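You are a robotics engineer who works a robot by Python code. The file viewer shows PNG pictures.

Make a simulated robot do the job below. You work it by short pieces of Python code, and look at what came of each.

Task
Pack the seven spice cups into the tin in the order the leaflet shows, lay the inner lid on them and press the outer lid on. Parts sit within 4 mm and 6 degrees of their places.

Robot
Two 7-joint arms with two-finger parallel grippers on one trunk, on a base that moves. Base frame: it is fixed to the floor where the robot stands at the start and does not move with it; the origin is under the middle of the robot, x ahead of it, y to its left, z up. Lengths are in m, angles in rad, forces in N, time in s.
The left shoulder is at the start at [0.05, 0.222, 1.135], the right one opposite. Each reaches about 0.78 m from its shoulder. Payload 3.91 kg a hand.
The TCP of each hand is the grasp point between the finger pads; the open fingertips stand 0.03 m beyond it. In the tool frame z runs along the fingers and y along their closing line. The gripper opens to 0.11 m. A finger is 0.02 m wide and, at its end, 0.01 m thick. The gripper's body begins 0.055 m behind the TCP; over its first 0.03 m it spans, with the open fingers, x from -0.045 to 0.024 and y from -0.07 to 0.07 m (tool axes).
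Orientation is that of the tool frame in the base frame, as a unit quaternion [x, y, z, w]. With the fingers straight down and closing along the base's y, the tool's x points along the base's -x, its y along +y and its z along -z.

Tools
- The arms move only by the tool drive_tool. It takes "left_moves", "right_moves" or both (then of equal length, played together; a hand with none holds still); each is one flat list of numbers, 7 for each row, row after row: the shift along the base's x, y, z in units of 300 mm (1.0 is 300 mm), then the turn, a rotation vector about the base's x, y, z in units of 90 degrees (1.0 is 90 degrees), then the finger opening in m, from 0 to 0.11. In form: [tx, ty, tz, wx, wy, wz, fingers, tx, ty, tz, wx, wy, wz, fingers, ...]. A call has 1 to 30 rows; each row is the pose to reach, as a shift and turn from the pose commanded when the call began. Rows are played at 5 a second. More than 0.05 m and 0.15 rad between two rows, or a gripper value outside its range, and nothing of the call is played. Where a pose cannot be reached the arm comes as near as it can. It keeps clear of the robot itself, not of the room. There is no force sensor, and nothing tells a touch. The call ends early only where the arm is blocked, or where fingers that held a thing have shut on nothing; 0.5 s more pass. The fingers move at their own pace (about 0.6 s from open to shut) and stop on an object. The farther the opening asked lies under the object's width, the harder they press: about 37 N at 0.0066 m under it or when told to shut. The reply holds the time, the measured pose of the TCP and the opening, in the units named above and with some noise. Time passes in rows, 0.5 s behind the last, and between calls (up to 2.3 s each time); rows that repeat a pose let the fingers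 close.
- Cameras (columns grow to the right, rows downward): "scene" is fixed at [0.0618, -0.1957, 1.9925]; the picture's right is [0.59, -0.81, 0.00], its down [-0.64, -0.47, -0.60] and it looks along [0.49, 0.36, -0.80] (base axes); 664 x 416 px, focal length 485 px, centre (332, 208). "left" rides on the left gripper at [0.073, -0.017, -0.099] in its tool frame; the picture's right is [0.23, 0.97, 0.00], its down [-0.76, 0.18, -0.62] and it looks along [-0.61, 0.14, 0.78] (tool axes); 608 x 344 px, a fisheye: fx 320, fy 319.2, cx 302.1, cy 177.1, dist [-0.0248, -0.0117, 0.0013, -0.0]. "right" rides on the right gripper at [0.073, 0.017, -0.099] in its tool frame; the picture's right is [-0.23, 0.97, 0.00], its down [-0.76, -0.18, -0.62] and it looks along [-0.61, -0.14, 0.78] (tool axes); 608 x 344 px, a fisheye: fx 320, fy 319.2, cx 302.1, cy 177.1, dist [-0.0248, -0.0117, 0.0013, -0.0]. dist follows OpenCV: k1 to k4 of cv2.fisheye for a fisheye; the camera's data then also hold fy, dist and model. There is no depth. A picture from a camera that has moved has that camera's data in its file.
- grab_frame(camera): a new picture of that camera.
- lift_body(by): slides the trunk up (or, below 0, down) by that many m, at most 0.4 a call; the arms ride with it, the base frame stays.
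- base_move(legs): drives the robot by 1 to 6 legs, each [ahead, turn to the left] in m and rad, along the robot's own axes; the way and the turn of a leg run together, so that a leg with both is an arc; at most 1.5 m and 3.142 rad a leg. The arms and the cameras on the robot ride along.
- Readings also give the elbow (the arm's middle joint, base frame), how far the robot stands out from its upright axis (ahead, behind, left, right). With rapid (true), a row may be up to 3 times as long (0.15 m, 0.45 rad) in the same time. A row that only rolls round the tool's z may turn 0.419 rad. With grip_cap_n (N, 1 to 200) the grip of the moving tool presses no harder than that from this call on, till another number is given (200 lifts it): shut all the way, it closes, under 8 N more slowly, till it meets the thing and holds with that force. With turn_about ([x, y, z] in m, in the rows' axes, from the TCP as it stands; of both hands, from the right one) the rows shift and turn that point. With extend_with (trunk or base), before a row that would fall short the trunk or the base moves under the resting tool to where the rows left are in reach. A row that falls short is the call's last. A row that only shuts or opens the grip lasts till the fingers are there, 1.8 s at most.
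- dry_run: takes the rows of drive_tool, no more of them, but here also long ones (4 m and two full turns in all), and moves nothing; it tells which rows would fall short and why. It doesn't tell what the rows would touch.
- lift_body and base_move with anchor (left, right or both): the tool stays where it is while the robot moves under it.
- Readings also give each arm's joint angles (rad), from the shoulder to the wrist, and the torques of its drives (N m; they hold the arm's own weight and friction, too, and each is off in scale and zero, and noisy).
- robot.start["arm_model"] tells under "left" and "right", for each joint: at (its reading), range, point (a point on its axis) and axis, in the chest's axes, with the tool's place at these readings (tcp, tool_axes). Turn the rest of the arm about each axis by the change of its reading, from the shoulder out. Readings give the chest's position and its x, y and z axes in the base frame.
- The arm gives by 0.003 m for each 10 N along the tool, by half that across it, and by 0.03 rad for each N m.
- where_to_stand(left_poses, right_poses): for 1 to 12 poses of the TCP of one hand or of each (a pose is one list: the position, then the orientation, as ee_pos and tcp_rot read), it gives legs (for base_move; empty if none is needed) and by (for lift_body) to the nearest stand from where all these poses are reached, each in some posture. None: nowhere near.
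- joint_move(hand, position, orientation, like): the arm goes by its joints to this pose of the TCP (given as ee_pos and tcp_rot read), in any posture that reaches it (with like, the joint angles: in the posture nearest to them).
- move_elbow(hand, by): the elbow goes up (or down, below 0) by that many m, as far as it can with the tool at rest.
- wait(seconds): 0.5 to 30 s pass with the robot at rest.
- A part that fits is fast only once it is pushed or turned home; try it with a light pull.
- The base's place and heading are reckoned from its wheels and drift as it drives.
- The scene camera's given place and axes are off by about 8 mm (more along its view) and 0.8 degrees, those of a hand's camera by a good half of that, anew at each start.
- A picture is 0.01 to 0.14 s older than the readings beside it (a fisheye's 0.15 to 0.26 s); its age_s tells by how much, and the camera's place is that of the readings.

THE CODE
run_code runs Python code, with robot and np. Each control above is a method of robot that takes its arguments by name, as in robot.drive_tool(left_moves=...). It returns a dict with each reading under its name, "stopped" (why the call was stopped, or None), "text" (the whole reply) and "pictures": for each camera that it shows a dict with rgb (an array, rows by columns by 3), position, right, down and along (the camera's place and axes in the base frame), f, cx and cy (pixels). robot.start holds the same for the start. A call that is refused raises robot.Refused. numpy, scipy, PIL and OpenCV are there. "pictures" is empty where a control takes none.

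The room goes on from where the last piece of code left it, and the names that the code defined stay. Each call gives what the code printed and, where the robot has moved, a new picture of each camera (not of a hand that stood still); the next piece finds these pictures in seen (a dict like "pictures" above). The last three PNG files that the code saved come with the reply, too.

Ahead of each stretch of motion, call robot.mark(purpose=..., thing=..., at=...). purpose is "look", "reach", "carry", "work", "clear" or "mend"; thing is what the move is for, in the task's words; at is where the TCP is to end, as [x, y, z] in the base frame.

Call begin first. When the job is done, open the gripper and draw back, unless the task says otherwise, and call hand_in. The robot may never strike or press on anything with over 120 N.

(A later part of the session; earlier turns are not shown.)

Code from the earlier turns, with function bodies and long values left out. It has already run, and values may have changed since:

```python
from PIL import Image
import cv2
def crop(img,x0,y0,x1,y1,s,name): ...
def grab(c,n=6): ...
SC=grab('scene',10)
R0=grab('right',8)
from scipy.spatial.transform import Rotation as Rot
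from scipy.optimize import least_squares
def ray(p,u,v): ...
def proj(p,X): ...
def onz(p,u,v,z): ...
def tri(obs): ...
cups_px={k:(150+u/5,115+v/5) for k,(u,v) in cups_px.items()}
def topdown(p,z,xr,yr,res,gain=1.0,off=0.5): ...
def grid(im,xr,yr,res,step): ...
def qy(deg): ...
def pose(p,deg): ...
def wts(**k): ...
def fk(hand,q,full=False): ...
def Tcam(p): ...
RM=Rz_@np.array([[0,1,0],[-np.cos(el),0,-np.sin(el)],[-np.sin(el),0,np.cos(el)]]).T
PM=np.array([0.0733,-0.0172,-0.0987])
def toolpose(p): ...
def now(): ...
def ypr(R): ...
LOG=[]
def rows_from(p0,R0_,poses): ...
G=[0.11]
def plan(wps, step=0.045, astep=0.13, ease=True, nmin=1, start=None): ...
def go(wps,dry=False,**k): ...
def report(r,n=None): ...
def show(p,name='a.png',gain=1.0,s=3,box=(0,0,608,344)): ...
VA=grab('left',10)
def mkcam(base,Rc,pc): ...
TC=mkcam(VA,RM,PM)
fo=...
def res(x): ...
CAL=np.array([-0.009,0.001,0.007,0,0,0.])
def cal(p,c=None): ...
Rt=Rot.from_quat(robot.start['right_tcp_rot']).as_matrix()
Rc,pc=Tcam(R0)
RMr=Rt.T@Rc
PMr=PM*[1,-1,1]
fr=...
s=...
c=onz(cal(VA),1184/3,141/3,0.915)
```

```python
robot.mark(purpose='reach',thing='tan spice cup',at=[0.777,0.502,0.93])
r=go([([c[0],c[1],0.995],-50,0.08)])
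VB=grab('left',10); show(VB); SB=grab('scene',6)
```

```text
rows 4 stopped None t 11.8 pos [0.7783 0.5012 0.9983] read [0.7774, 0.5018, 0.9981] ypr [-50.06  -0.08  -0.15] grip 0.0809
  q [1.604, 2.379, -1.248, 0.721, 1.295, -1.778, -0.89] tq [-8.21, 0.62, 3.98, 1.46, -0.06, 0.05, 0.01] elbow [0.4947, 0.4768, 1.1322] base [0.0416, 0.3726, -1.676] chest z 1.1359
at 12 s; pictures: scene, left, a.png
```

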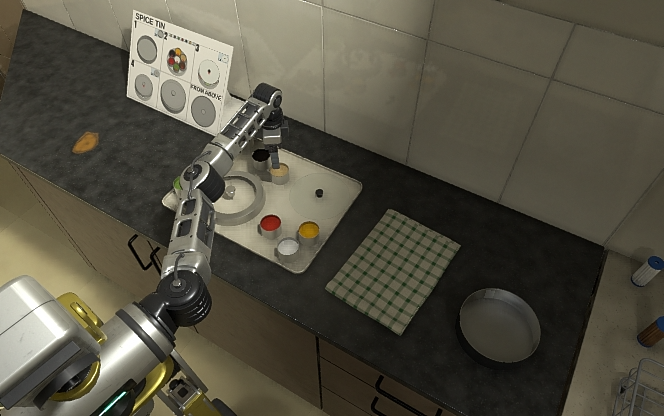

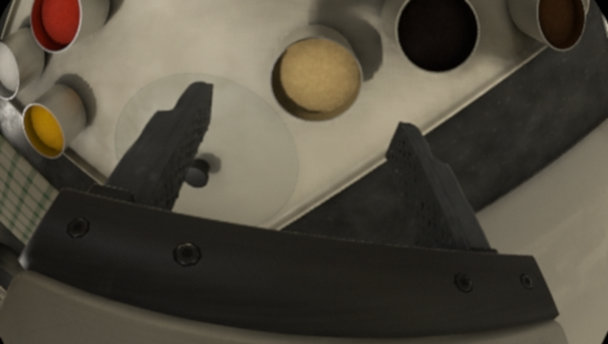

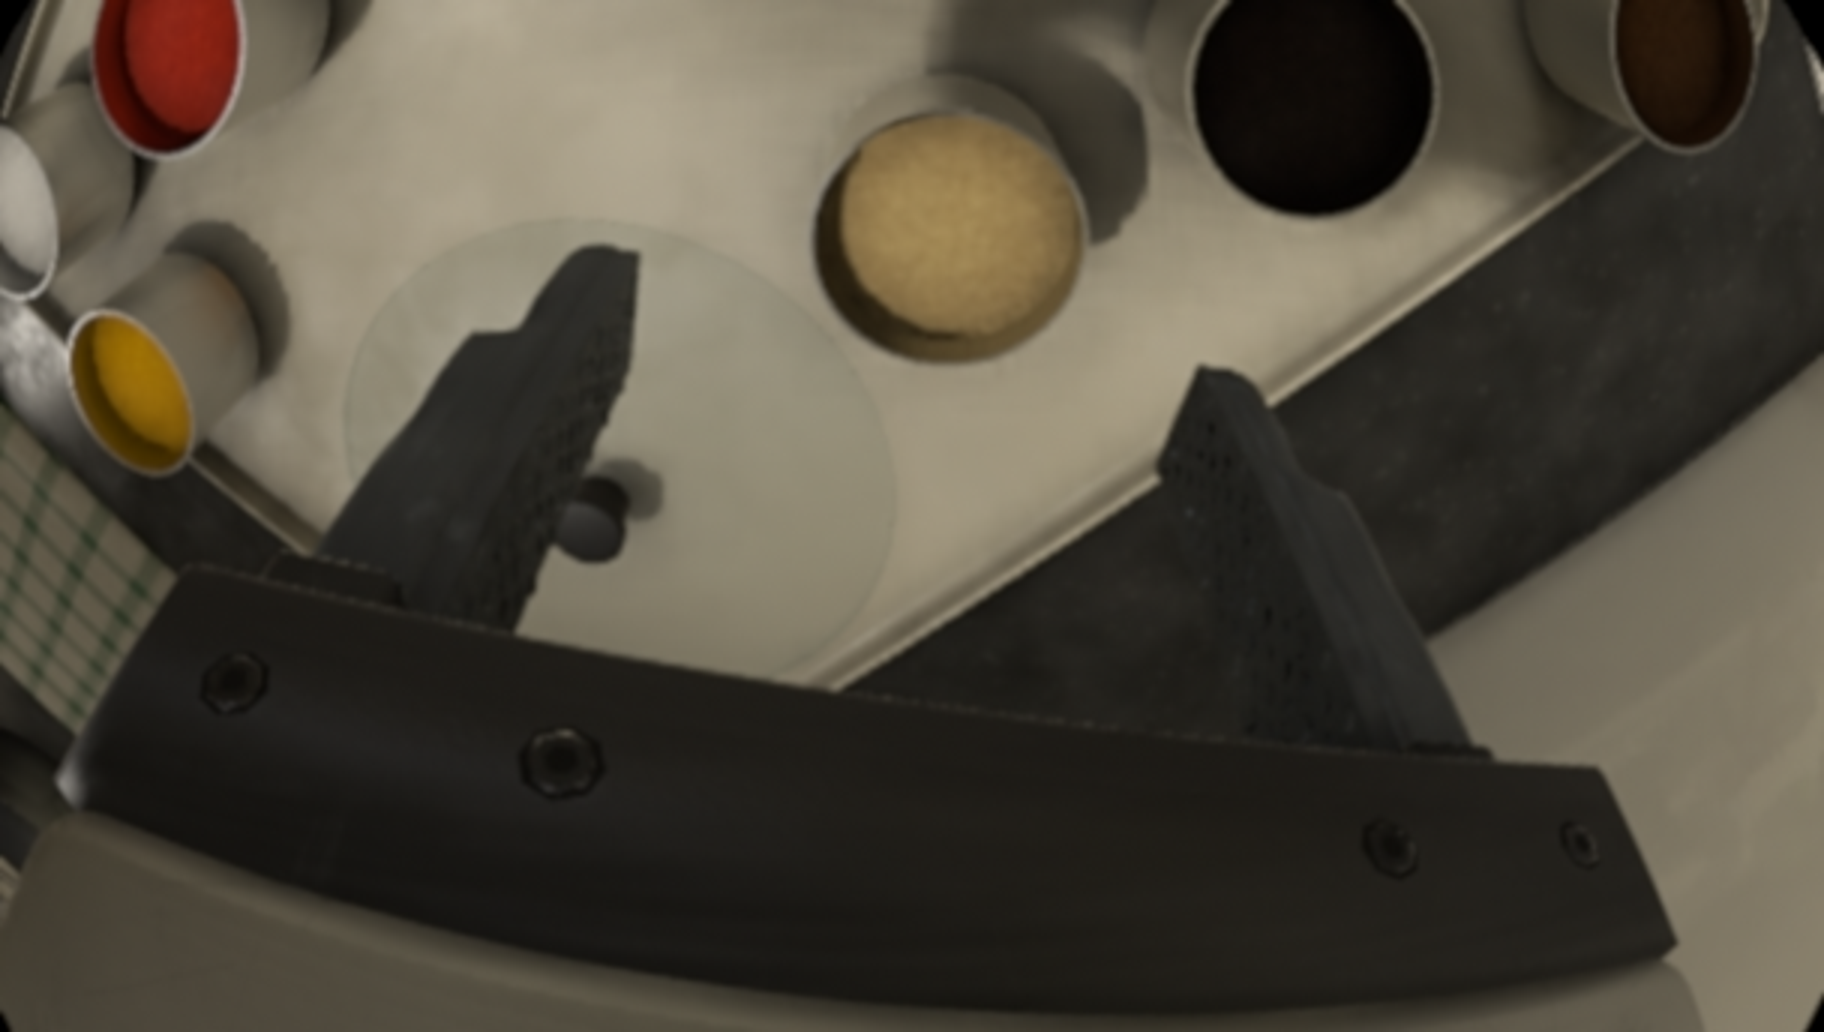

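```python
from scipy.ndimage import map_coordinates, gaussian_filter1d, gaussian_filter
def circ(c,r,a): 
    a=np.radians(a); return np.stack([c[0]+r*np.cos(a),c[1]+r*np.sin(a),np.full(len(a),c[2])],-1)
def samp(img,uv): return map_coordinates(img,[uv[...,1]-0.5,uv[...,0]-0.5],order=3,mode='nearest')
def handmask(g):
    # mask of own fingers/body in the left picture for opening g
    m=np.zeros((344,608),np.uint8); c=mkcam(VA,Rot.from_rotvec(CAL[3:6]).as_matrix()@RM,PM+CAL[:3])
    for sg in(-1,1):
        for (z0,t0),(z1,t1) in [((0.03,0.009),(0.004,0.012)),((0.006,0.016),(-0.055,0.02))]:
            X=np.array([[x,sg*(g/2+t*k),z] for z,t in((z0,t0),(z1,t1)) for x in(-0.0105,0.0105) for k in(0,1)])
            cv2.fillConvexPoly(m,cv2.convexHull(proj(c,X).astype(np.int32)),1)
    cv2.fillPoly(m,[np.array([[0,250],[50,175],[140,203],[280,228],[420,243],[535,250],[608,320],[608,344],[0,344]])],1)
    return cv2.dilate(m,np.ones((9,9),np.uint8))
def edges(p,cam,c,r,mode,w=4,ang=None,mask=None,thr=2,chan=None):
    # mode: 'up' (brighter outward), 'down', 'abs', 'ridge', 'valley'
    a=np.arange(0,360,4.) if ang is None else np.asarray(ang,float)
    img=p['rgb'].mean(2) if chan is None else chan(p['rgb'])
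    uv=proj(cam,circ(c,r,a)); t=proj(cam,circ(c,r,a+0.5))-uv; t/=np.linalg.norm(t,axis=1)[:,None]
    n=np.stack([t[:,1],-t[:,0]],1); o=proj(cam,circ(c,r*1.02,a))-uv; n*=np.sign((n*o).sum(1))[:,None]
    s=np.arange(-w-3,w+3.01,0.1)
    pr=np.mean([samp(img,uv[:,None]+n[:,None]*s[None,:,None]+k*t[:,None]) for k in(-1,0,1)],0)
    d1=gaussian_filter1d(pr,5,axis=1,order=1)*10; d2=np.gradient(gaussian_filter1d(pr,7,axis=1,order=1),axis=1)*100
    sc={'up':d1,'down':-d1,'abs':abs(d1),'ridge':-d2,'valley':d2}[mode][:,30:-30]; s=s[30:-30]
    i=sc.argmax(1); ok=(sc.max(1)>thr)&(i>0)&(i<len(s)-1)
    e=uv+n*s[i][:,None]; H,W=img.shape
    ok&=(e[:,0]>3)&(e[:,0]<W-3)&(e[:,1]>3)&(e[:,1]<H-3)
    e=e[ok]
    if mask is not None: e=e[mask[e[:,1].astype(int),e[:,0].astype(int)]==0]
    return e
def rays(p,uv):
    uv=np.asarray(uv,float);x=(uv[:,0]-p['cx'])/p['f']; y=(uv[:,1]-p['cy'])/p.get('fy',p['f'])
    if p.get('model')=='fisheye':
        td=np.maximum(np.hypot(x,y),1e-9);k=p['dist'];t=td
        for i in range(12): t=td/(1+k[0]*t**2+k[1]*t**4+k[2]*t**6+k[3]*t**8)
        d=np.stack([x/td*np.sin(t),y/td*np.sin(t),np.cos(t)],1)
    else:
        d=np.stack([x,y,np.ones_like(x)],1); d/=np.linalg.norm(d,axis=1)[:,None]
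    return d@np.stack([p['right'],p['down'],p['along']])
def onzs(p,uv,z):
    d=rays(p,uv); return p['position']+d*((z-p['position'][2])/d[:,2])[:,None]
def cres(cam,e,c,r):
    X=onzs(cam,e,c[2]); a=np.degrees(np.arctan2(X[:,1]-c[1],X[:,0]-c[0]))
    uv=proj(cam,circ(c,r,a)); t=proj(cam,circ(c,r,a+0.2))-uv; t/=np.linalg.norm(t,axis=1)[:,None]
    return (e-uv)[:,1]*t[:,0]-(e-uv)[:,0]*t[:,1]
def fitc(cam,e,c,r,free='xyr'):
    def un(x):
        d=dict(x=c[0],y=c[1],z=c[2],r=r); d.update(zip(free,x)); return np.array([d['x'],d['y'],d['z']]),d['r']
    d=dict(x=c[0],y=c[1],z=c[2],r=r)
    s=least_squares(lambda x:cres(cam,e,*un(x)),[d[k] for k in free],loss='cauchy',f_scale=0.4,x_scale=0.001)
    return (*un(s.x),s.fun)
def track(p,c,r,mode,free='xyr',ws=(6,3,2),cam=None,**k):
    cam=cal(p) if cam is None else cam; c=np.array(c,float)
    for w in ws:
        e=edges(p,cam,c,r,mode,w,**k); c,r,f=fitc(cam,e,c,r,free)
    return c,r,e[abs(f)<1.0],np.median(abs(f))
def overlay(p,name='a.png',pts=(),circles=(),cam=None,s=3,box=None,gain=1.0):
    H,W=p['rgb'].shape[:2]; box=box or (0,0,W,H); cam=cam or cal(p)
    im=np.array(Image.fromarray(np.clip(p['rgb']*gain,0,255).astype(np.uint8)).crop(box).resize(((box[2]-box[0])*s,(box[3]-box[1])*s),Image.BICUBIC))
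    for c,r in circles:
        for u,v in proj(cam,circ(c,r,np.arange(0,360,5.))): cv2.circle(im,(int((u-box[0])*s),int((v-box[1])*s)),1,(0,255,255),-1)
    for e in pts:
        for u,v in e: cv2.circle(im,(int((u-box[0])*s),int((v-box[1])*s)),1,(255,0,255),-1)
    Image.fromarray(im).save(name)
blue=lambda a:a[...,2]
OBS=[]
for V,g,L in [(VA,0.09,{'tan':(1184,141),'red':(462,170)}),(VB,0.08,{'tan':(948,238),'red':(168,50),'yellow':(131,392),'black':(1313,90),'brown':(1684,45)})]:
    for k,(u,v) in L.items():
        c_,r_,e,m=track(V,onz(cal(V),u/3,v/3,0.915),0.027,'up',chan=blue,mask=handmask(g)); print(k,c_,round(r_,4),len(e),round(m,2)); OBS.append((V,k,e))
c_,r_,e,m=track(VA,[0.789,0.585,0.915],0.027,'up',free='xy',chan=blue,ws=(8,4,2)); print('black',c_,len(e)); OBS.append((VA,'black',e))
for V,g,(u,v) in [(VA,0.09,(941,440)),(VB,0.08,(608,490))]:
    c_,r_,e,m=track(V,onz(cal(V),u/3,v/3,0.877),0.088,'up',mask=handmask(g),ws=(8,5,3,2),thr=1,chan=lambda a:a[...,0]); print('inner',c_,r_,len(e),m); OBS.append((V,'inner',e))
overlay(VA,'a.png',[e for V,k,e in OBS if V is VA]);overlay(VB,'b.png',[e for V,k,e in OBS if V is VB])
```

```text
tan [0.7788 0.5008 0.915 ] 0.027 90 0.2
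red [0.6154 0.3996 0.915 ] 0.0263 84 0.1
tan [0.7847 0.5051 0.915 ] 0.0262 74 0.18
red [0.6284 0.4058 0.915 ] 0.0253 58 0.1
yellow [0.6689 0.3124 0.915 ] 0.025 90 0.2
black [0.7977 0.5839 0.915 ] 0.026 67 0.09
brown [0.8294 0.6827 0.915 ] 0.0259 56 0.02
black [0.7933 0.5821 0.915 ] 28
inner [0.7908 0.3665 0.877 ] 0.08775731146581553 69 0.10435691758739457
inner [0.7985 0.375  0.877 ] 0.08517385173163998 54 0.1501170754521503
at 12 s; pictures: a.png, b.png
```

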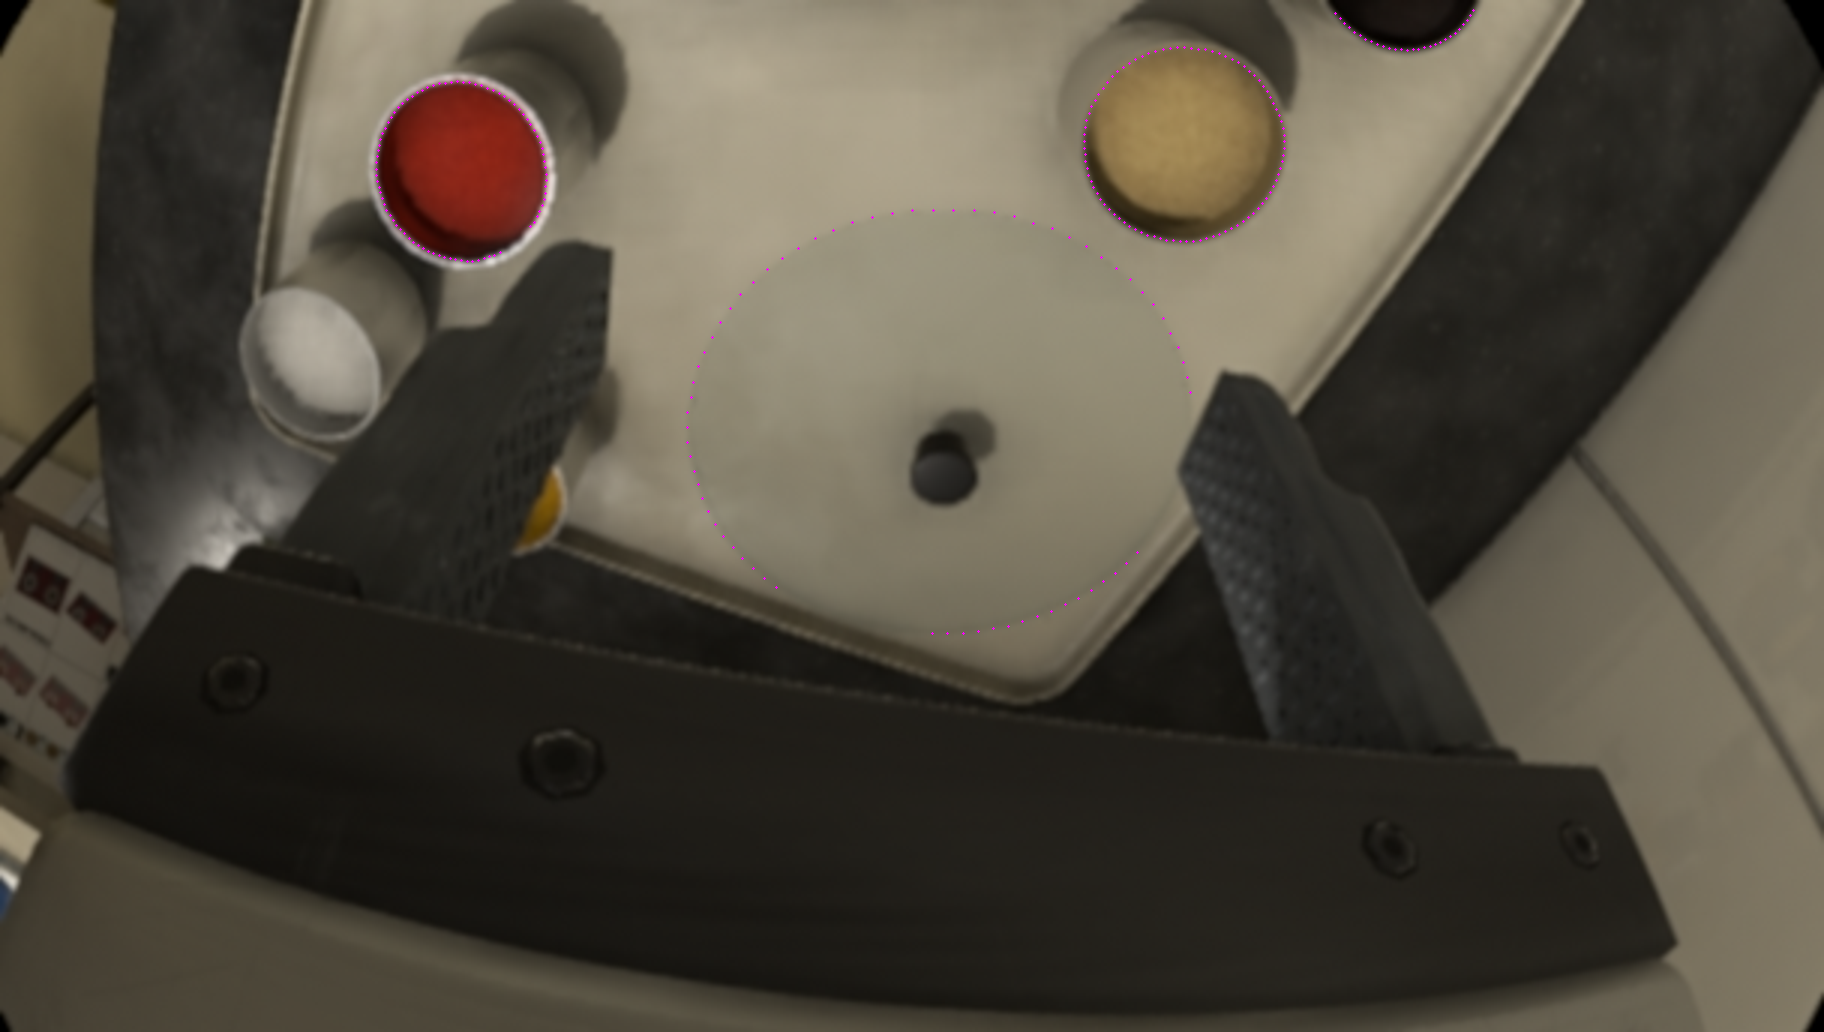

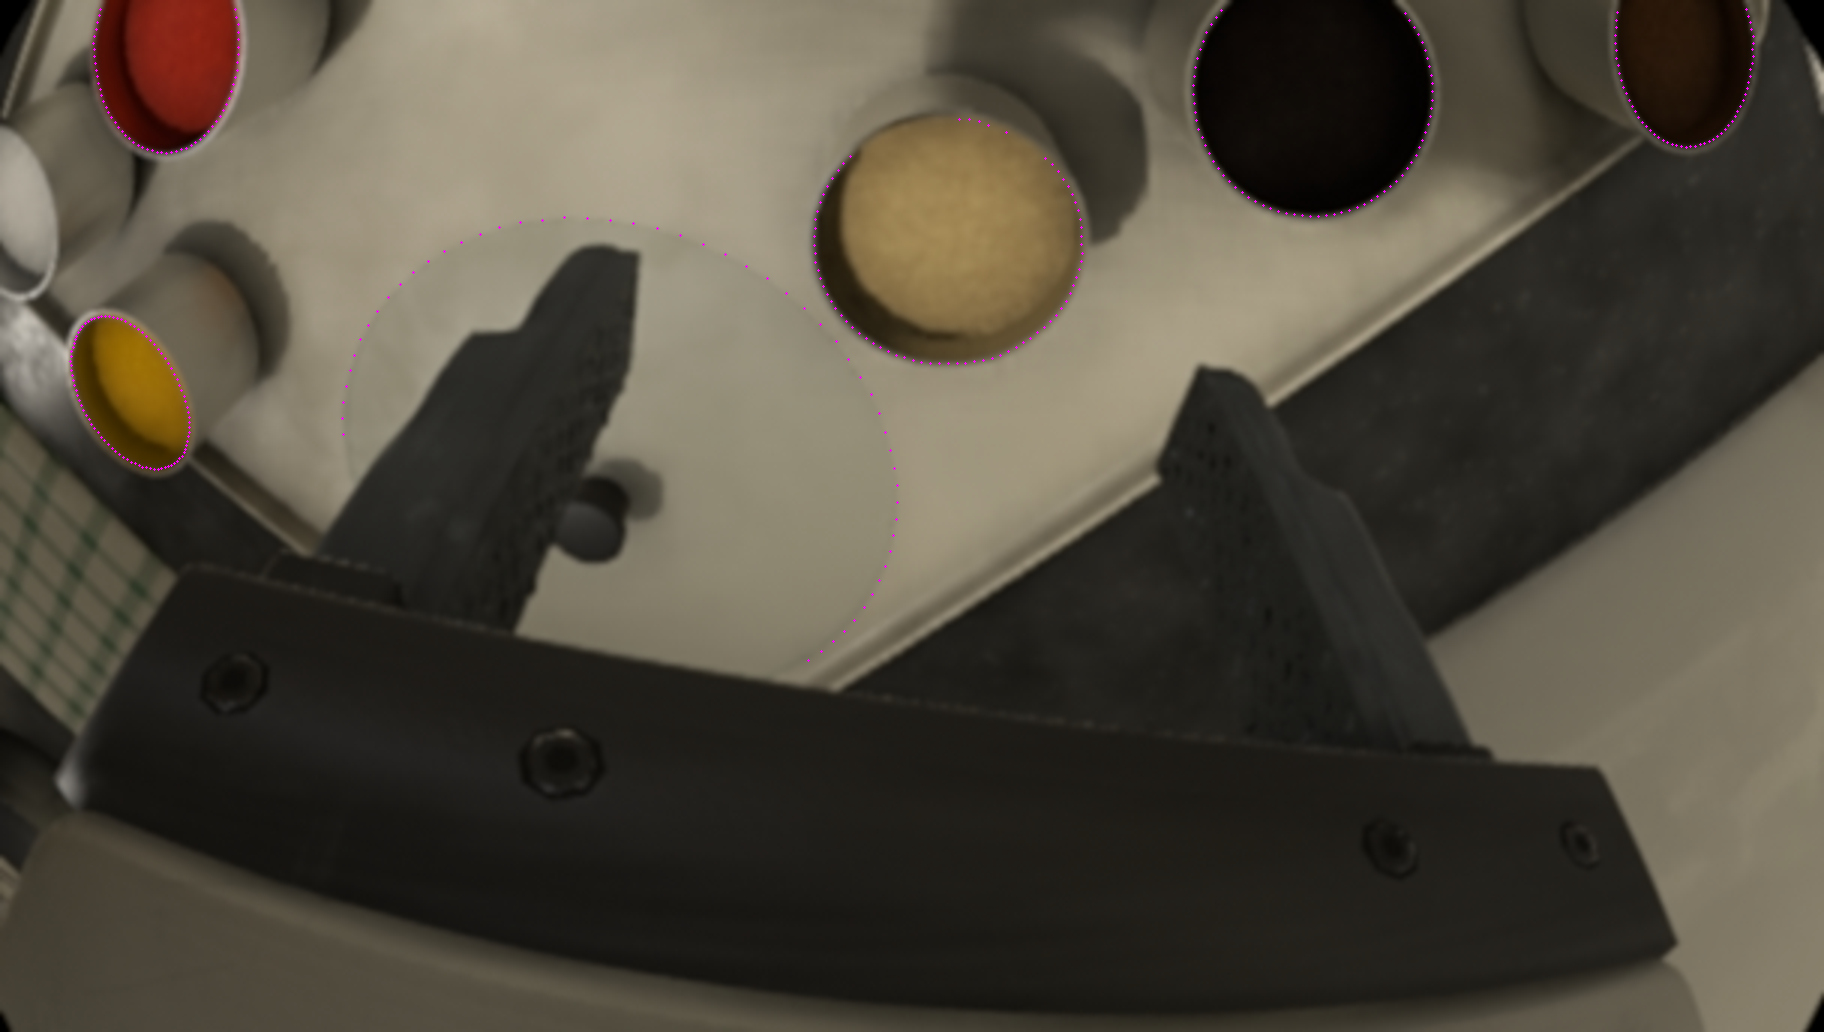

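```python
FO=fo+[((0.01,-0.0402,0.03),(640,253)),((-0.01,-0.0402,0.03),(631,372)),((0.01,0.0402,0.03),(1200,364)),((-0.01,0.0402,0.03),(1156,464))]
def pert(cam,d):
    Rc,pc=Tcam(cam); return mkcam(cam,Rot.from_rotvec(d[3:]).as_matrix()@Rc,pc+d[:3])
def bundle1(usef=True):
    names=['tan','red','yellow','black','brown','inner']
    x0=np.r_[CAL,np.zeros(6),0.895,0.029,0.855,0.095,0.94,0,[0.785,0.5,0.61,0.39,0.66,0.29,0.8,0.585,0.84,0.7,0.8,0.35]]
    def res(x):
        out=[]; cams={id(VA):pert(cal(VA,x[:6]),x[6:12]),id(VB):cal(VB,x[:6])}
        for V,k,e in OBS:
            i=names.index(k); xy=x[18+2*i:20+2*i]; z,r_=(x[14],x[15]) if k=='inner' else (x[12],x[13])
            out.append(cres(cams[id(V)],e,np.r_[xy,z],r_)/0.8)
        if usef:
            c_=mkcam(VA,Rot.from_rotvec(x[3:6]).as_matrix()@RM,PM+x[:3])
            out+=[(proj(c_,np.array(X)*[x[16],1,1]+[0,np.sign(X[1])*x[17],0])-np.array(uv)/3)/1.5 for X,uv in FO]
        out+=[x[:3]/0.008,x[3:6]/0.01,x[6:9]/0.001,x[9:12]/0.002,[x[17]/0.0005,(x[16]-0.95)/0.1]]
        return np.concatenate(out)
    s=least_squares(res,x0,x_scale=0.001); C=np.sqrt(np.diag(np.linalg.inv(s.jac.T@s.jac)))
    print('cost',s.cost,'\ncal',s.x[:6],C[:6],'\npert',s.x[6:12],'\nz,r',s.x[12:18],C[12:18]); print(dict(zip(names,s.x[18:].reshape(-1,2))))
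    return s.x
x=bundle1(False);x=bundle1(True)
```

```text
cost 63.75215293222355 
cal [ 0.0047  0.0061  0.      0.0117 -0.002   0.0006] [0.0032 0.0029 0.008  0.0014 0.0026 0.0099] 
pert [ 0.0003 -0.0001  0.0001 -0.0038 -0.0004  0.0093] 
z,r [ 0.8978  0.0295  0.8522  0.0982  0.95   -0.    ] [0.0087 0.0005 0.0091 0.0018 0.1    0.0005]
{'tan': array([0.7865, 0.5121]), 'red': array([0.607 , 0.3978]), 'yellow': array([0.6537, 0.289 ]), 'black': array([0.801 , 0.6015]), 'brown': array([0.8356, 0.7126]), 'inner': array([0.8026, 0.3613])}
cost 77.47732845823217 
cal [-0.0087  0.0036  0.0064  0.0114 -0.0017  0.0185] [0.0008 0.0004 0.0013 0.0014 0.0026 0.0041] 
pert [ 0.0029  0.0011  0.0021 -0.0033 -0.0022  0.0096] 
z,r [0.8847 0.0305 0.8377 0.1015 0.9521 0.0006] [0.0034 0.0004 0.0044 0.0016 0.0235 0.0005]
{'tan': array([0.7947, 0.4976]), 'red': array([0.607 , 0.3828]), 'yellow': array([0.6533, 0.2696]), 'black': array([0.8113, 0.5898]), 'brown': array([0.8492, 0.7041]), 'inner': array([0.8086, 0.3415])}
at 12 s; pictures: none, as the robot has not moved
```

```python
CAL=x[:6].copy()
cB,rB,e,m=track(VB,[0.794,0.498,0.888],0.03,'up',chan=blue,mask=handmask(0.08)); print(cB,rB)
go([([cB[0],cB[1],0.94],-50,0.085),([cB[0],cB[1],0.895],-50,0.085)],dry=True)
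go([([cB[0]+0.005,cB[1],0.94],-50,0.085),([cB[0]+0.005,cB[1],0.895],-50,0.085)],dry=True)
go([([cB[0]+0.01,cB[1],0.94],-50,0.085),([cB[0]+0.01,cB[1],0.895],-50,0.085)],dry=True)
```

```text
[0.7936 0.4984 0.888 ] 0.030280805507139165
4 every row is in reach
4 every row is in reach
4 every row is in reach
at 12 s; pictures: scene
```

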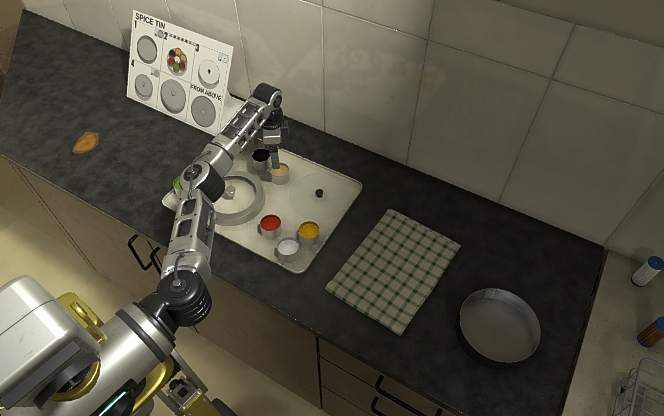

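```python
CMD=[np.array([c[0]-0.0003,c[1],0.9964]),qy(-50)]
def go(wps,dry=False,meas=False,**k):
    kw={a:k.pop(a) for a in ['grip_cap_n'] if a in k}
    st=now() if meas else (CMD[0],CMD[1])
    rows,g=plan(wps,start=st,**k)
    t=robot.dry_run(left_moves=rows)['text']
    if dry or 'every row is in reach' not in t:
        print(len(rows)//7,t)
        if dry: return None
        raise RuntimeError('not in reach')
    r=robot.drive_tool(left_moves=rows,**kw); G[0]=g
    CMD[0]=CMD[0]+np.array(rows[-7:-4])*0.3; CMD[1]=Rot.from_rotvec(np.array(rows[-4:-1])*np.pi/2)*CMD[1]
    report(r,len(rows)//7); print('  cmd',CMD[0],ypr(CMD[1]).round(2))
    if r['stopped']: CMD[:]=now(); raise RuntimeError(r['stopped'])
    return r
robot.mark(purpose='reach',thing='tan spice cup',at=[0.7936,0.4984,0.9])
r=go([([cB[0],cB[1],0.935],-50,0.085)])
VC=grab('left',10)
cC,rC,e,m=track(VC,cB,0.03,'up',chan=blue,mask=handmask(0.085),ws=(10,5,3,2)); print(cC,rC,m)
OBS.append((VC,'tan',e))
overlay(VC,'a.png',[e])
```

```text
rows 2 stopped None t 12.9 pos [0.7932 0.4993 0.9362] read [0.7923, 0.4978, 0.9361] ypr [-50.1   -0.05  -0.09] grip 0.0852
  q [1.735, 2.299, -1.361, 0.565, 1.234, -1.653, -0.958] tq [-7.7, -1.52, 3.35, 1.86, 0.0, 0.1, 0.01] elbow [0.5081, 0.4553, 1.1101] base [0.0416, 0.3726, -1.676] chest z 1.1359
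  cmd [0.7936 0.4984 0.935 ] [-50.   0.   0.]
[0.79   0.4958 0.888 ] 0.03320120301279055 0.19887203073268028
at 13 s; pictures: scene, left, a.png
```

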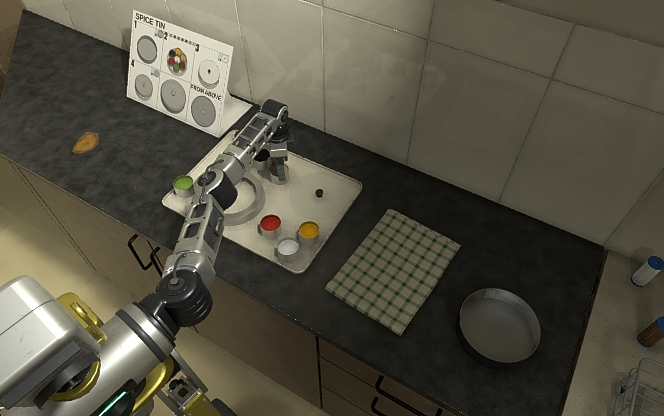

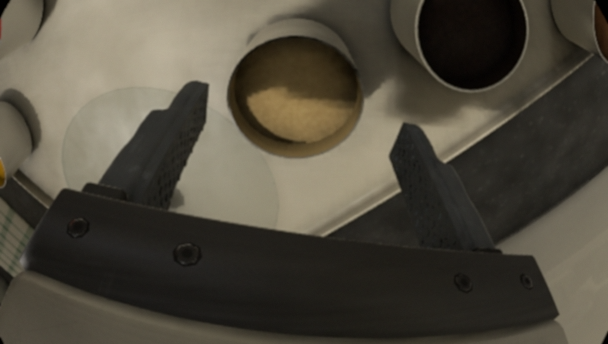

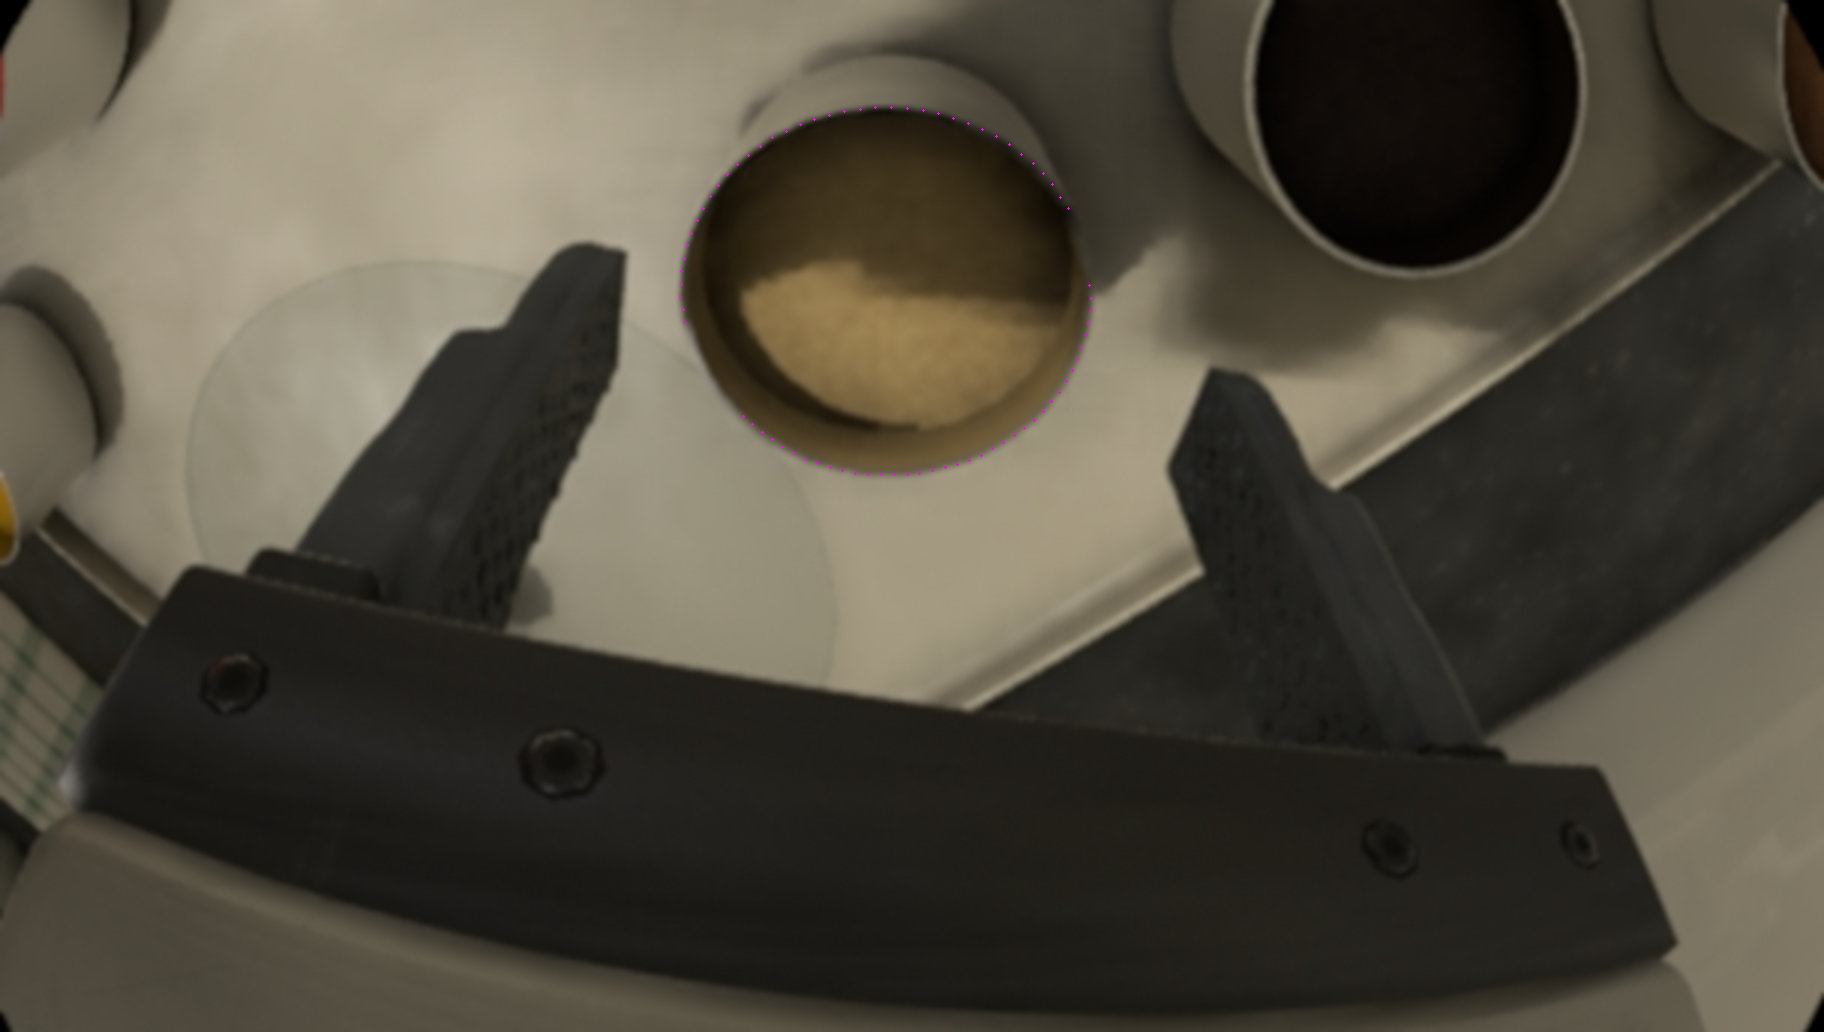

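```python
VC2=grab('left',10)
print(np.abs(VC2['rgb']-VC['rgb']).mean(),VC2['position']-VC['position'],VC2['along']-VC['along'])
print(track(VC2,cB,0.03,'up',chan=blue,mask=handmask(0.085),ws=(10,5,3,2))[:2])
c_,r_,e,m=track(VC,onz(cal(VC),1416/3,90/3,0.888),0.033,'up',chan=blue,mask=handmask(0.085),ws=(10,5,3,2)); print(c_,r_,m); OBS.append((VC,'black',e))
c_,r_,e,m=track(VC,[0.806,0.338,0.84],0.105,'up',mask=handmask(0.085),ws=(12,8,5,3,2),thr=1,chan=lambda a:a[...,0]); print(c_,r_,m,len(e)); OBS.append((VC,'inner',e))
for V,k,e in OBS:
    z=0.84 if k=='inner' else 0.888
    X=onzs(cal(V),e,z).mean(0); c_,r_,f=fitc(cal(V),e,X,0.1 if k=='inner' else 0.03); print([V is W for W in (VA,VB,VC)].index(True),k,c_,round(r_,4),np.std(f).round(2))
overlay(VC,'a.png',[e for V,k,e in OBS if V is VC])
for V in (VA,VB,VC): print(cal(V)['position'],V['age_s'])
for r_ in LOG:
    T,A=fk('left',r_['left_joint angles']); Ax=np.array(r_['chest axes']).T
    print(np.array(r_['chest position'])+Ax@T,r_['left_ee_pos'],r_['chest position'],r_['chest axes'])
```

```text
1.2376729204916361 [0. 0. 0.] [0. 0. 0.]
(array([0.79  , 0.4958, 0.888 ]), np.float64(0.03320681642207671))
[0.809  0.5911 0.888 ] 0.03155063030521268 0.09850006930550859
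[0.8027 0.3307 0.84  ] 0.10666389488761395 0.44411413672558375 33
0 tan [0.7887 0.4969 0.888 ] 0.03 0.19
0 red [0.604  0.3864 0.888 ] 0.0297 0.13
1 tan [0.7936 0.4984 0.888 ] 0.0303 0.18
1 red [0.6091 0.3852 0.888 ] 0.0299 0.15
1 yellow [0.6545 0.2741 0.888 ] 0.0295 0.12
1 black [0.8099 0.589  0.888 ] 0.0298 0.12
1 brown [0.8479 0.7011 0.888 ] 0.0293 0.11
0 black [0.8064 0.5866 0.888 ] 0.0296 0.06
0 inner [0.801  0.3435 0.84  ] 0.0996 0.28
1 inner [0.808  0.3433 0.84  ] 0.1006 0.3
2 tan [0.79   0.4958 0.888 ] 0.0332 0.29
2 black [0.809  0.5911 0.888 ] 0.0316 0.13
2 inner [0.8026 0.3313 0.84  ] 0.1062 0.51
[0.6871 0.5171 1.151 ] 0.234
[0.7265 0.5422 1.0905] 0.238
[0.7413 0.5403 1.0285] 0.242
[0.7206 0.4606 1.0604] [0.7209, 0.4609, 1.0601] [0.0395, 0.3705, 1.1359] [[-0.1016, -0.9948, 0.0], [0.9948, -0.1016, 0.0], [0.0, 0.0, 1.0]]
[0.7768 0.5008 0.9993] [0.7774, 0.5018, 0.9981] [0.0395, 0.3705, 1.1359] [[-0.1016, -0.9948, 0.0], [0.9948, -0.1016, 0.0], [0.0, 0.0, 1.0]]
[0.7928 0.4982 0.937 ] [0.7923, 0.4978, 0.9361] [0.0395, 0.3705, 1.1359] [[-0.1016, -0.9948, 0.0], [0.9948, -0.1016, 0.0], [0.0, 0.0, 1.0]]
at 13 s; pictures: a.png
```

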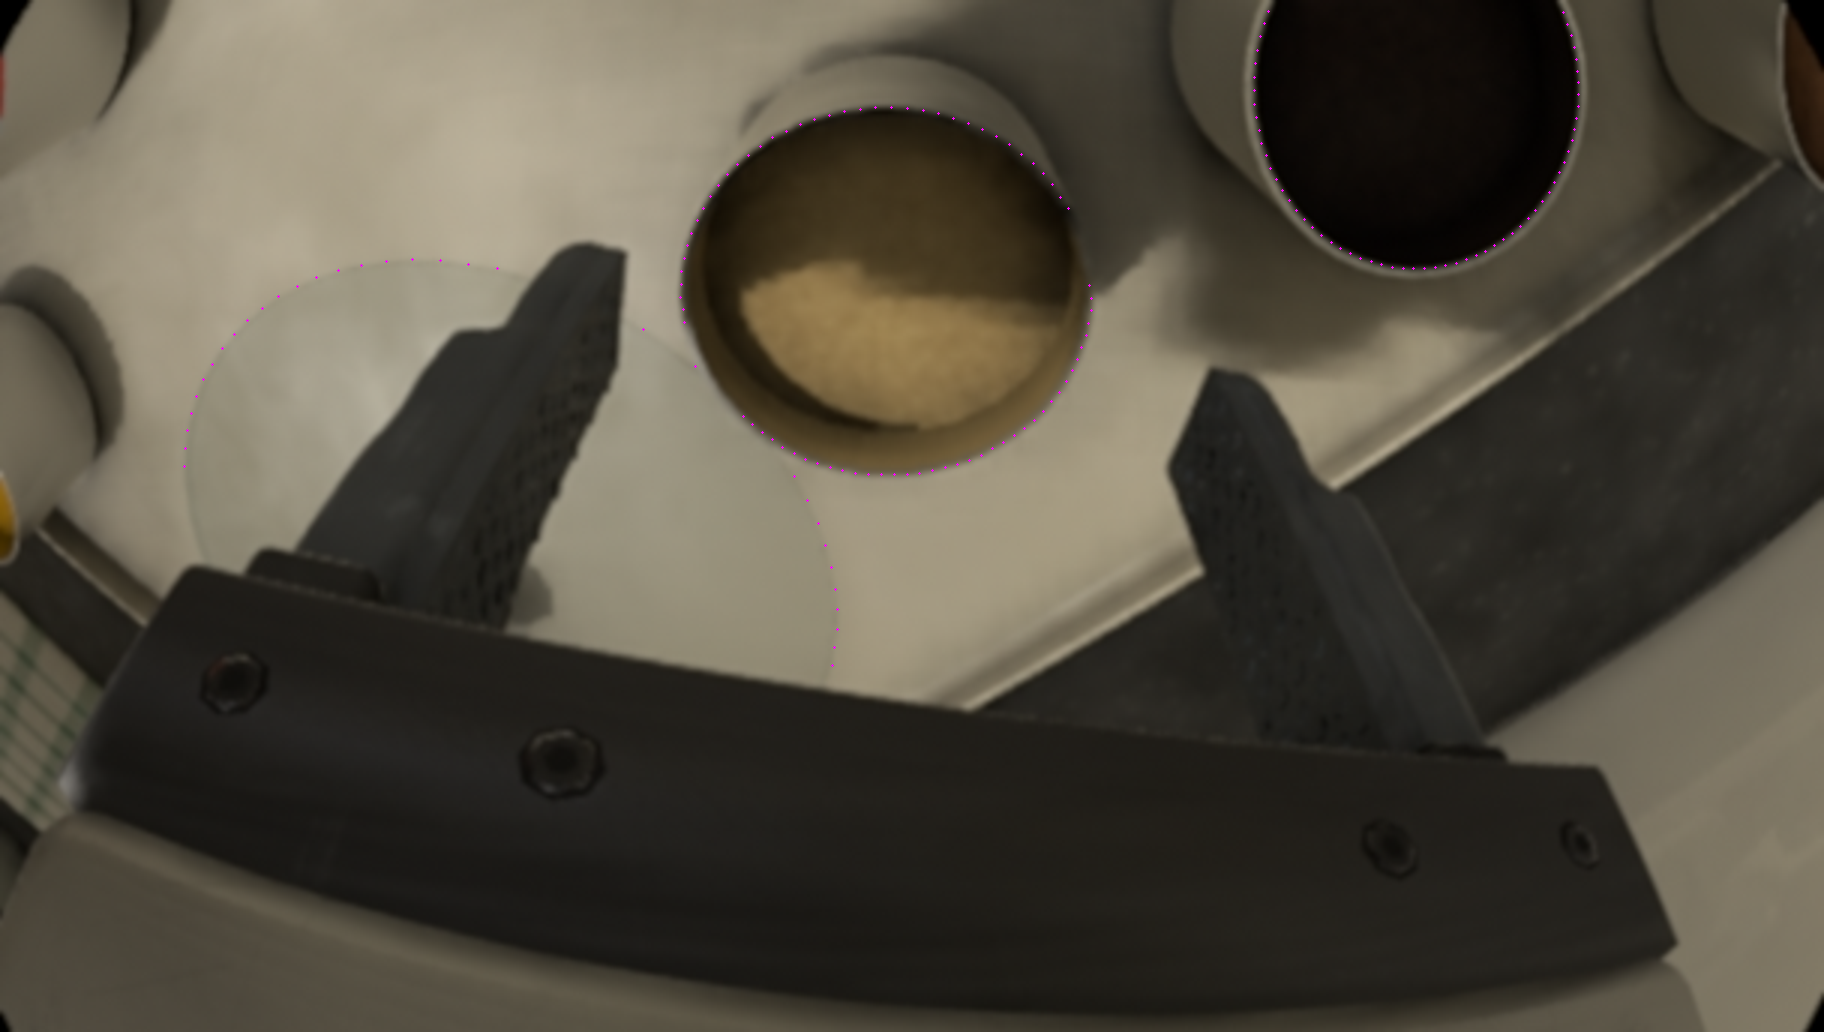

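```python
r=robot.wait(seconds=0.5); report(r)
VC2=grab('left',10)
print(np.abs(VC2['rgb']-VC['rgb']).mean(),VC2['position']-VC['position'],VC2['along']-VC['along'])
print(track(VC2,cB,0.03,'up',chan=blue,mask=handmask(0.085),ws=(10,5,3,2))[:2])
print(track(VC2,[0.809,0.591,0.888],0.031,'up',chan=blue,mask=handmask(0.085),ws=(10,5,3,2))[:2])
show(VC2)
```

```text
rows None stopped None t 13.4 pos [0.7932 0.4992 0.936 ] read [0.7923, 0.4977, 0.936] ypr [-50.09  -0.05  -0.08] grip 0.0852
  q [1.735, 2.299, -1.363, 0.565, 1.234, -1.653, -0.958] tq [-8.12, -1.7, 3.7, 1.47, 0.05, -0.02, -0.02] elbow [0.5099, 0.4564, 1.1114] base [0.0416, 0.3726, -1.676] chest z 1.1359
0.6877913351693187 [ 0.     -0.0001 -0.0002] [0.0001 0.     0.    ]
(array([0.79  , 0.4958, 0.888 ]), np.float64(0.033128909030443784))
(array([0.8089, 0.5909, 0.888 ]), np.float64(0.031466166659026004))
at 13 s; pictures: scene, a.png
```

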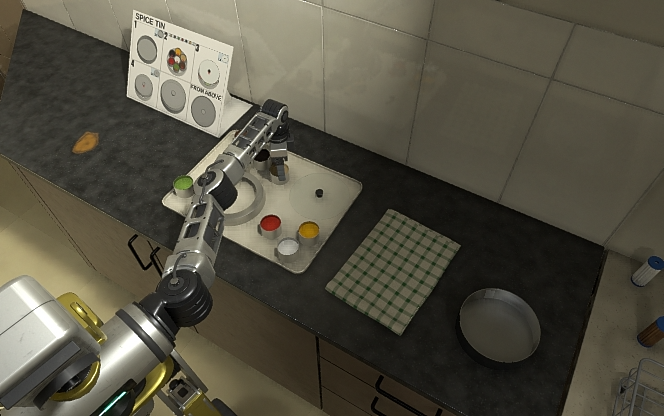

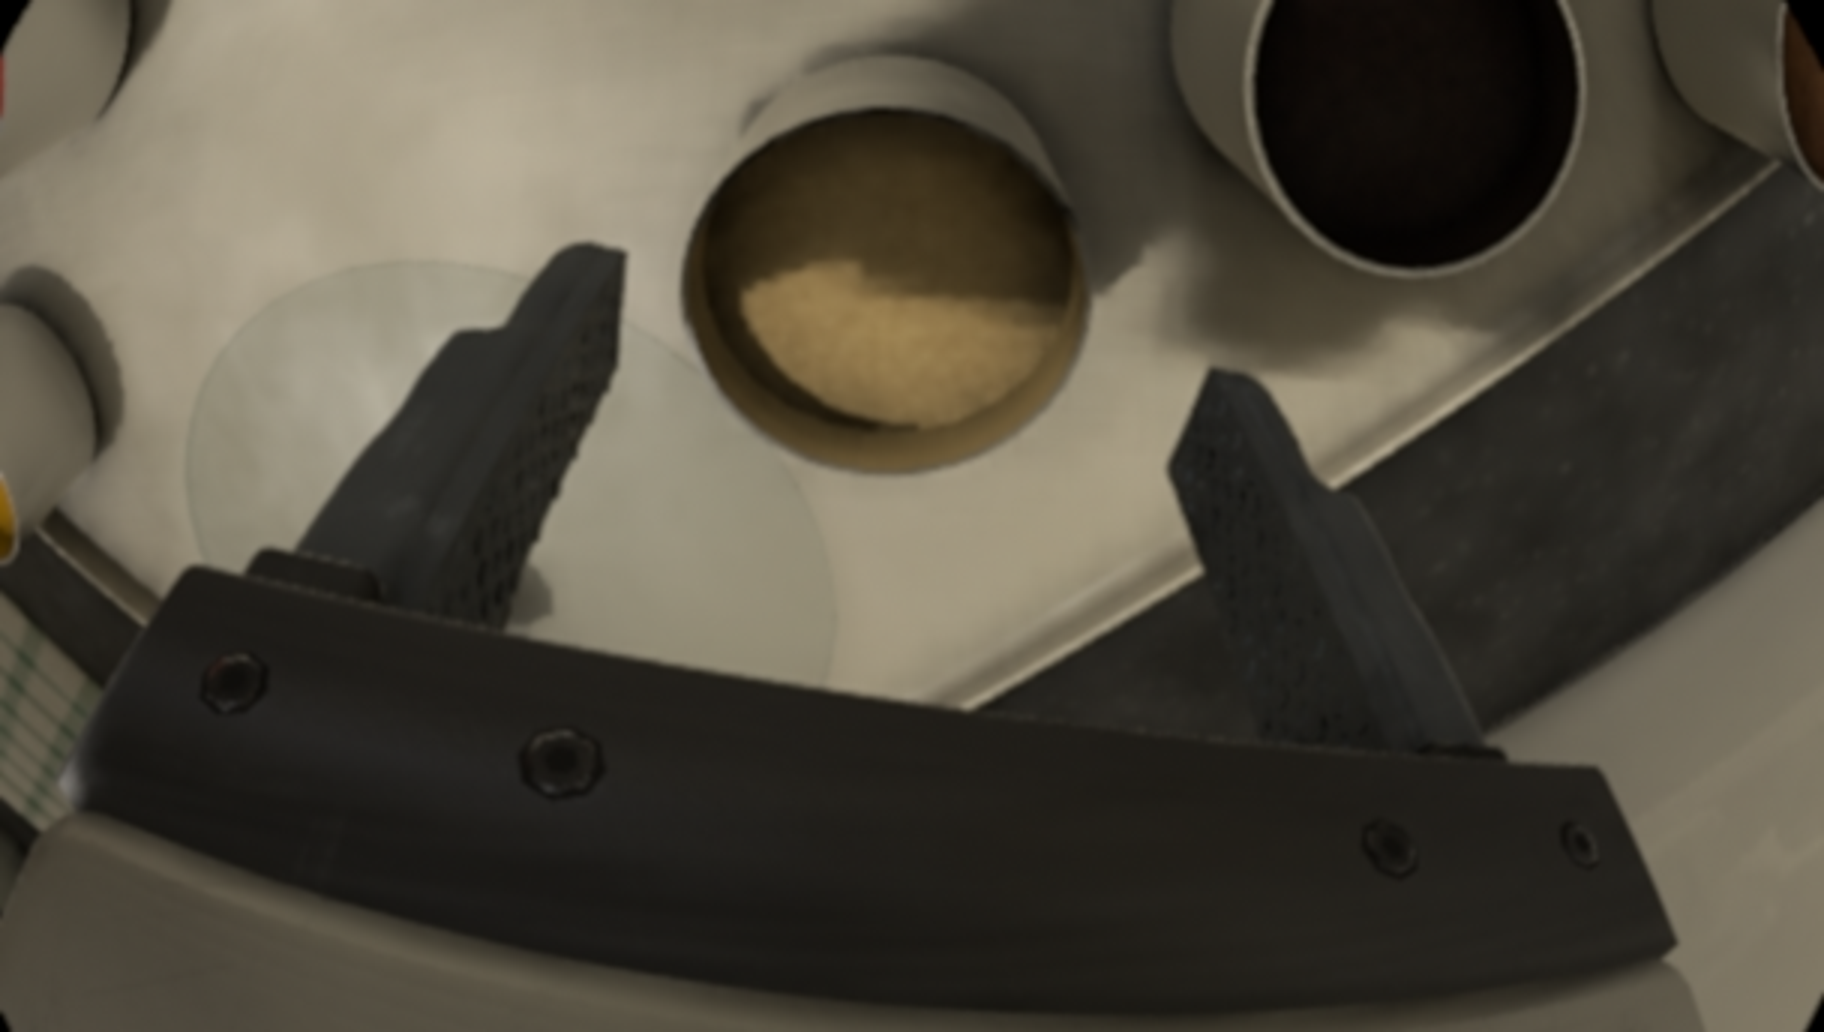

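```python
FO+=[((0.01,-0.0426,0.03),(627,252)),((-0.01,-0.0426,0.03),(619,371)),((0.01,0.0426,0.03),(1211,367)),((-0.01,0.0426,0.03),(1167,466))]
def bundle2(sp=0.02,sr=0.03,ff=1e-5):
    names=['tan','red','yellow','black','brown','inner']; Vs=[VA,VB,VC]
    x0=np.r_[CAL,0.895,0.029,0.855,0.095,0.94,0,[0.785,0.5,0.61,0.39,0.66,0.29,0.8,0.585,0.84,0.7,0.8,0.35],np.zeros(18),np.zeros(len(OBS)),0]
    def res(x):
        out=[]; cams={id(V):pert(cal(V,x[:6]),x[24+6*i:30+6*i]) for i,V in enumerate(Vs)}
        for c_ in cams.values(): c_['f']=320*(1+x[-1]);c_['fy']=319.2*(1+x[-1])
        for j,(V,k,e) in enumerate(OBS):
            i=names.index(k); xy=x[12+2*i:14+2*i]; z,r_=(x[8],x[9]) if k=='inner' else (x[6],x[7])
            out.append(cres(cams[id(V)],e,np.r_[xy,z],r_+x[42+j])/0.5)
        c_=mkcam(c_,Rot.from_rotvec(x[3:6]).as_matrix()@RM,PM+x[:3])
        out+=[(proj(c_,np.array(X)*[x[10],1,1]+[0,np.sign(X[1])*x[11],0])-np.array(uv)/3)/1.5 for X,uv in FO]
        d=x[24:42].reshape(3,6)
        out+=[x[:3]/0.008,x[3:6]/0.01,d[:,:3].ravel()/sp,d[:,3:].ravel()/sr,[x[11]/0.0005,(x[10]-0.95)/0.1],x[42:-1]/0.0005,[x[-1]/ff]]
        return np.concatenate(out)
    s=least_squares(res,x0,x_scale=0.001); C=np.sqrt(np.diag(np.linalg.inv(s.jac.T@s.jac)))
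    print('cost',s.cost,'\ncal',s.x[:6],C[:6],'\npert\n',s.x[24:42].reshape(3,6),'\nz,r',s.x[6:12],C[6:12],'\ndr',s.x[42:]); print(dict(zip(names,s.x[12:24].reshape(-1,2))))
    return s.x
x=bundle2(0.002,0.005); x=bundle2(0.002,0.005,0.05)
```

```text
cost 82.59915497284473 
cal [-0.0093  0.0021  0.0074  0.0016 -0.0014  0.015 ] [0.0008 0.0006 0.0013 0.003  0.0033 0.0039] 
pert
 [[ 0.0019  0.0016 -0.0009 -0.0011 -0.0001  0.0036]
 [-0.0028 -0.0003  0.0023 -0.0028  0.0047 -0.0093]
 [ 0.0009 -0.0013 -0.0014  0.0025 -0.0013  0.0059]] 
z,r [0.9021 0.0281 0.861  0.0925 0.9467 0.0003] [0.0043 0.0006 0.0052 0.002  0.021  0.0005] 
dr [ 0.0002 -0.0004  0.0003 -0.0003 -0.0007 -0.0001 -0.0004 -0.      0.0001  0.0001  0.0012  0.0002 -0.0002 -0.    ]
{'tan': array([0.7859, 0.4998]), 'red': array([0.6132, 0.3954]), 'yellow': array([0.655 , 0.2919]), 'black': array([0.8021, 0.5847]), 'brown': array([0.8385, 0.6902]), 'inner': array([0.7976, 0.3578])}
cost 82.58671393965693 
cal [-0.0093  0.0021  0.0074  0.0015 -0.0015  0.0149] [0.0008 0.0006 0.0014 0.0031 0.0034 0.0039] 
pert
 [[ 0.0019  0.0016 -0.0009 -0.0012  0.      0.0034]
 [-0.0028 -0.0003  0.0023 -0.0028  0.0046 -0.0092]
 [ 0.0009 -0.0013 -0.0014  0.0026 -0.0014  0.006 ]] 
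z,r [0.902  0.0281 0.8608 0.0926 0.9467 0.0003] [0.0043 0.0006 0.0053 0.0021 0.021  0.0005] 
dr [ 0.0002 -0.0004  0.0003 -0.0003 -0.0007 -0.0001 -0.0003 -0.      0.0001  0.0001  0.0012  0.0002 -0.0002 -0.0005]
{'tan': array([0.786 , 0.4998]), 'red': array([0.6131, 0.3953]), 'yellow': array([0.6549, 0.2918]), 'black': array([0.8022, 0.5847]), 'brown': array([0.8385, 0.6903]), 'inner': array([0.7977, 0.3577])}
at 13 s; pictures: none, as the robot has not moved
```

```python
CAL=x[:6].copy()
cC,rC,e,m=track(VC2,[0.786,0.5,0.903],0.029,'up',chan=blue,mask=handmask(0.085),ws=(10,5,3,2)); print(cC,rC)
def grip(g,cap=None):
    kw={} if cap is None else dict(grip_cap_n=cap)
    r=robot.drive_tool(left_moves=[0,0,0,0,0,0,float(g)],**kw); G[0]=g; report(r,1); return r
p,R=now(); t=CMD[0]+np.r_[cC[:2]-p[:2],0]
robot.mark(purpose='reach',thing='tan spice cup',at=[float(t[0]),float(t[1]),0.917])
go([([t[0],t[1],0.917],-50,0.08)],nmin=2)
VD=grab('left',10)
cD,rD,e,m=track(VD,cC,0.029,'up',chan=blue,mask=handmask(0.08),ws=(10,5,3,2)); print(cD,rD,m)
def intool(X,V=None):
    p,R=now() if V is None else toolpose(V); return R.inv().apply(np.asarray(X)-p)
print(intool(cD)); overlay(VD,'a.png',[e])
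if abs(intool(cD)[0])<0.004 and abs(intool(cD)[1])<0.004:
    grip(0,20); VE=grab('left',10); show(VE,'b.png',1.3)
```

```text
[0.7848 0.5004 0.903 ] 0.029393496923171586
rows 2 stopped None t 14.5 pos [0.785  0.4997 0.9169] read [0.7854, 0.4994, 0.9162] ypr [-50.01  -0.08  -0.06] grip 0.0791
  q [1.798, 2.356, -1.405, 0.661, 1.216, -1.641, -0.922] tq [-8.35, -3.3, 4.1, 1.13, 0.03, -0.04, 0.02] elbow [0.4996, 0.4677, 1.0935] base [0.0416, 0.3726, -1.676] chest z 1.1359
  cmd [0.7852 0.4995 0.917 ] [-50.   0.   0.]
[0.7851 0.4998 0.903 ] 0.029417161806296513 0.11288285928855
[-0.      0.0001  0.0139]
rows 1 stopped None t 16.0 pos [0.785  0.4995 0.9169] read [0.7855, 0.4993, 0.9162] ypr [-50.01  -0.09  -0.04] grip 0.0582
  q [1.798, 2.356, -1.405, 0.661, 1.215, -1.641, -0.922] tq [-8.22, -2.54, 3.96, 1.54, 0.07, 0.0, -0.04] elbow [0.4996, 0.4677, 1.0935] base [0.0416, 0.3726, -1.676] chest z 1.1359
at 16 s; pictures: scene, left, a.png, b.png
```

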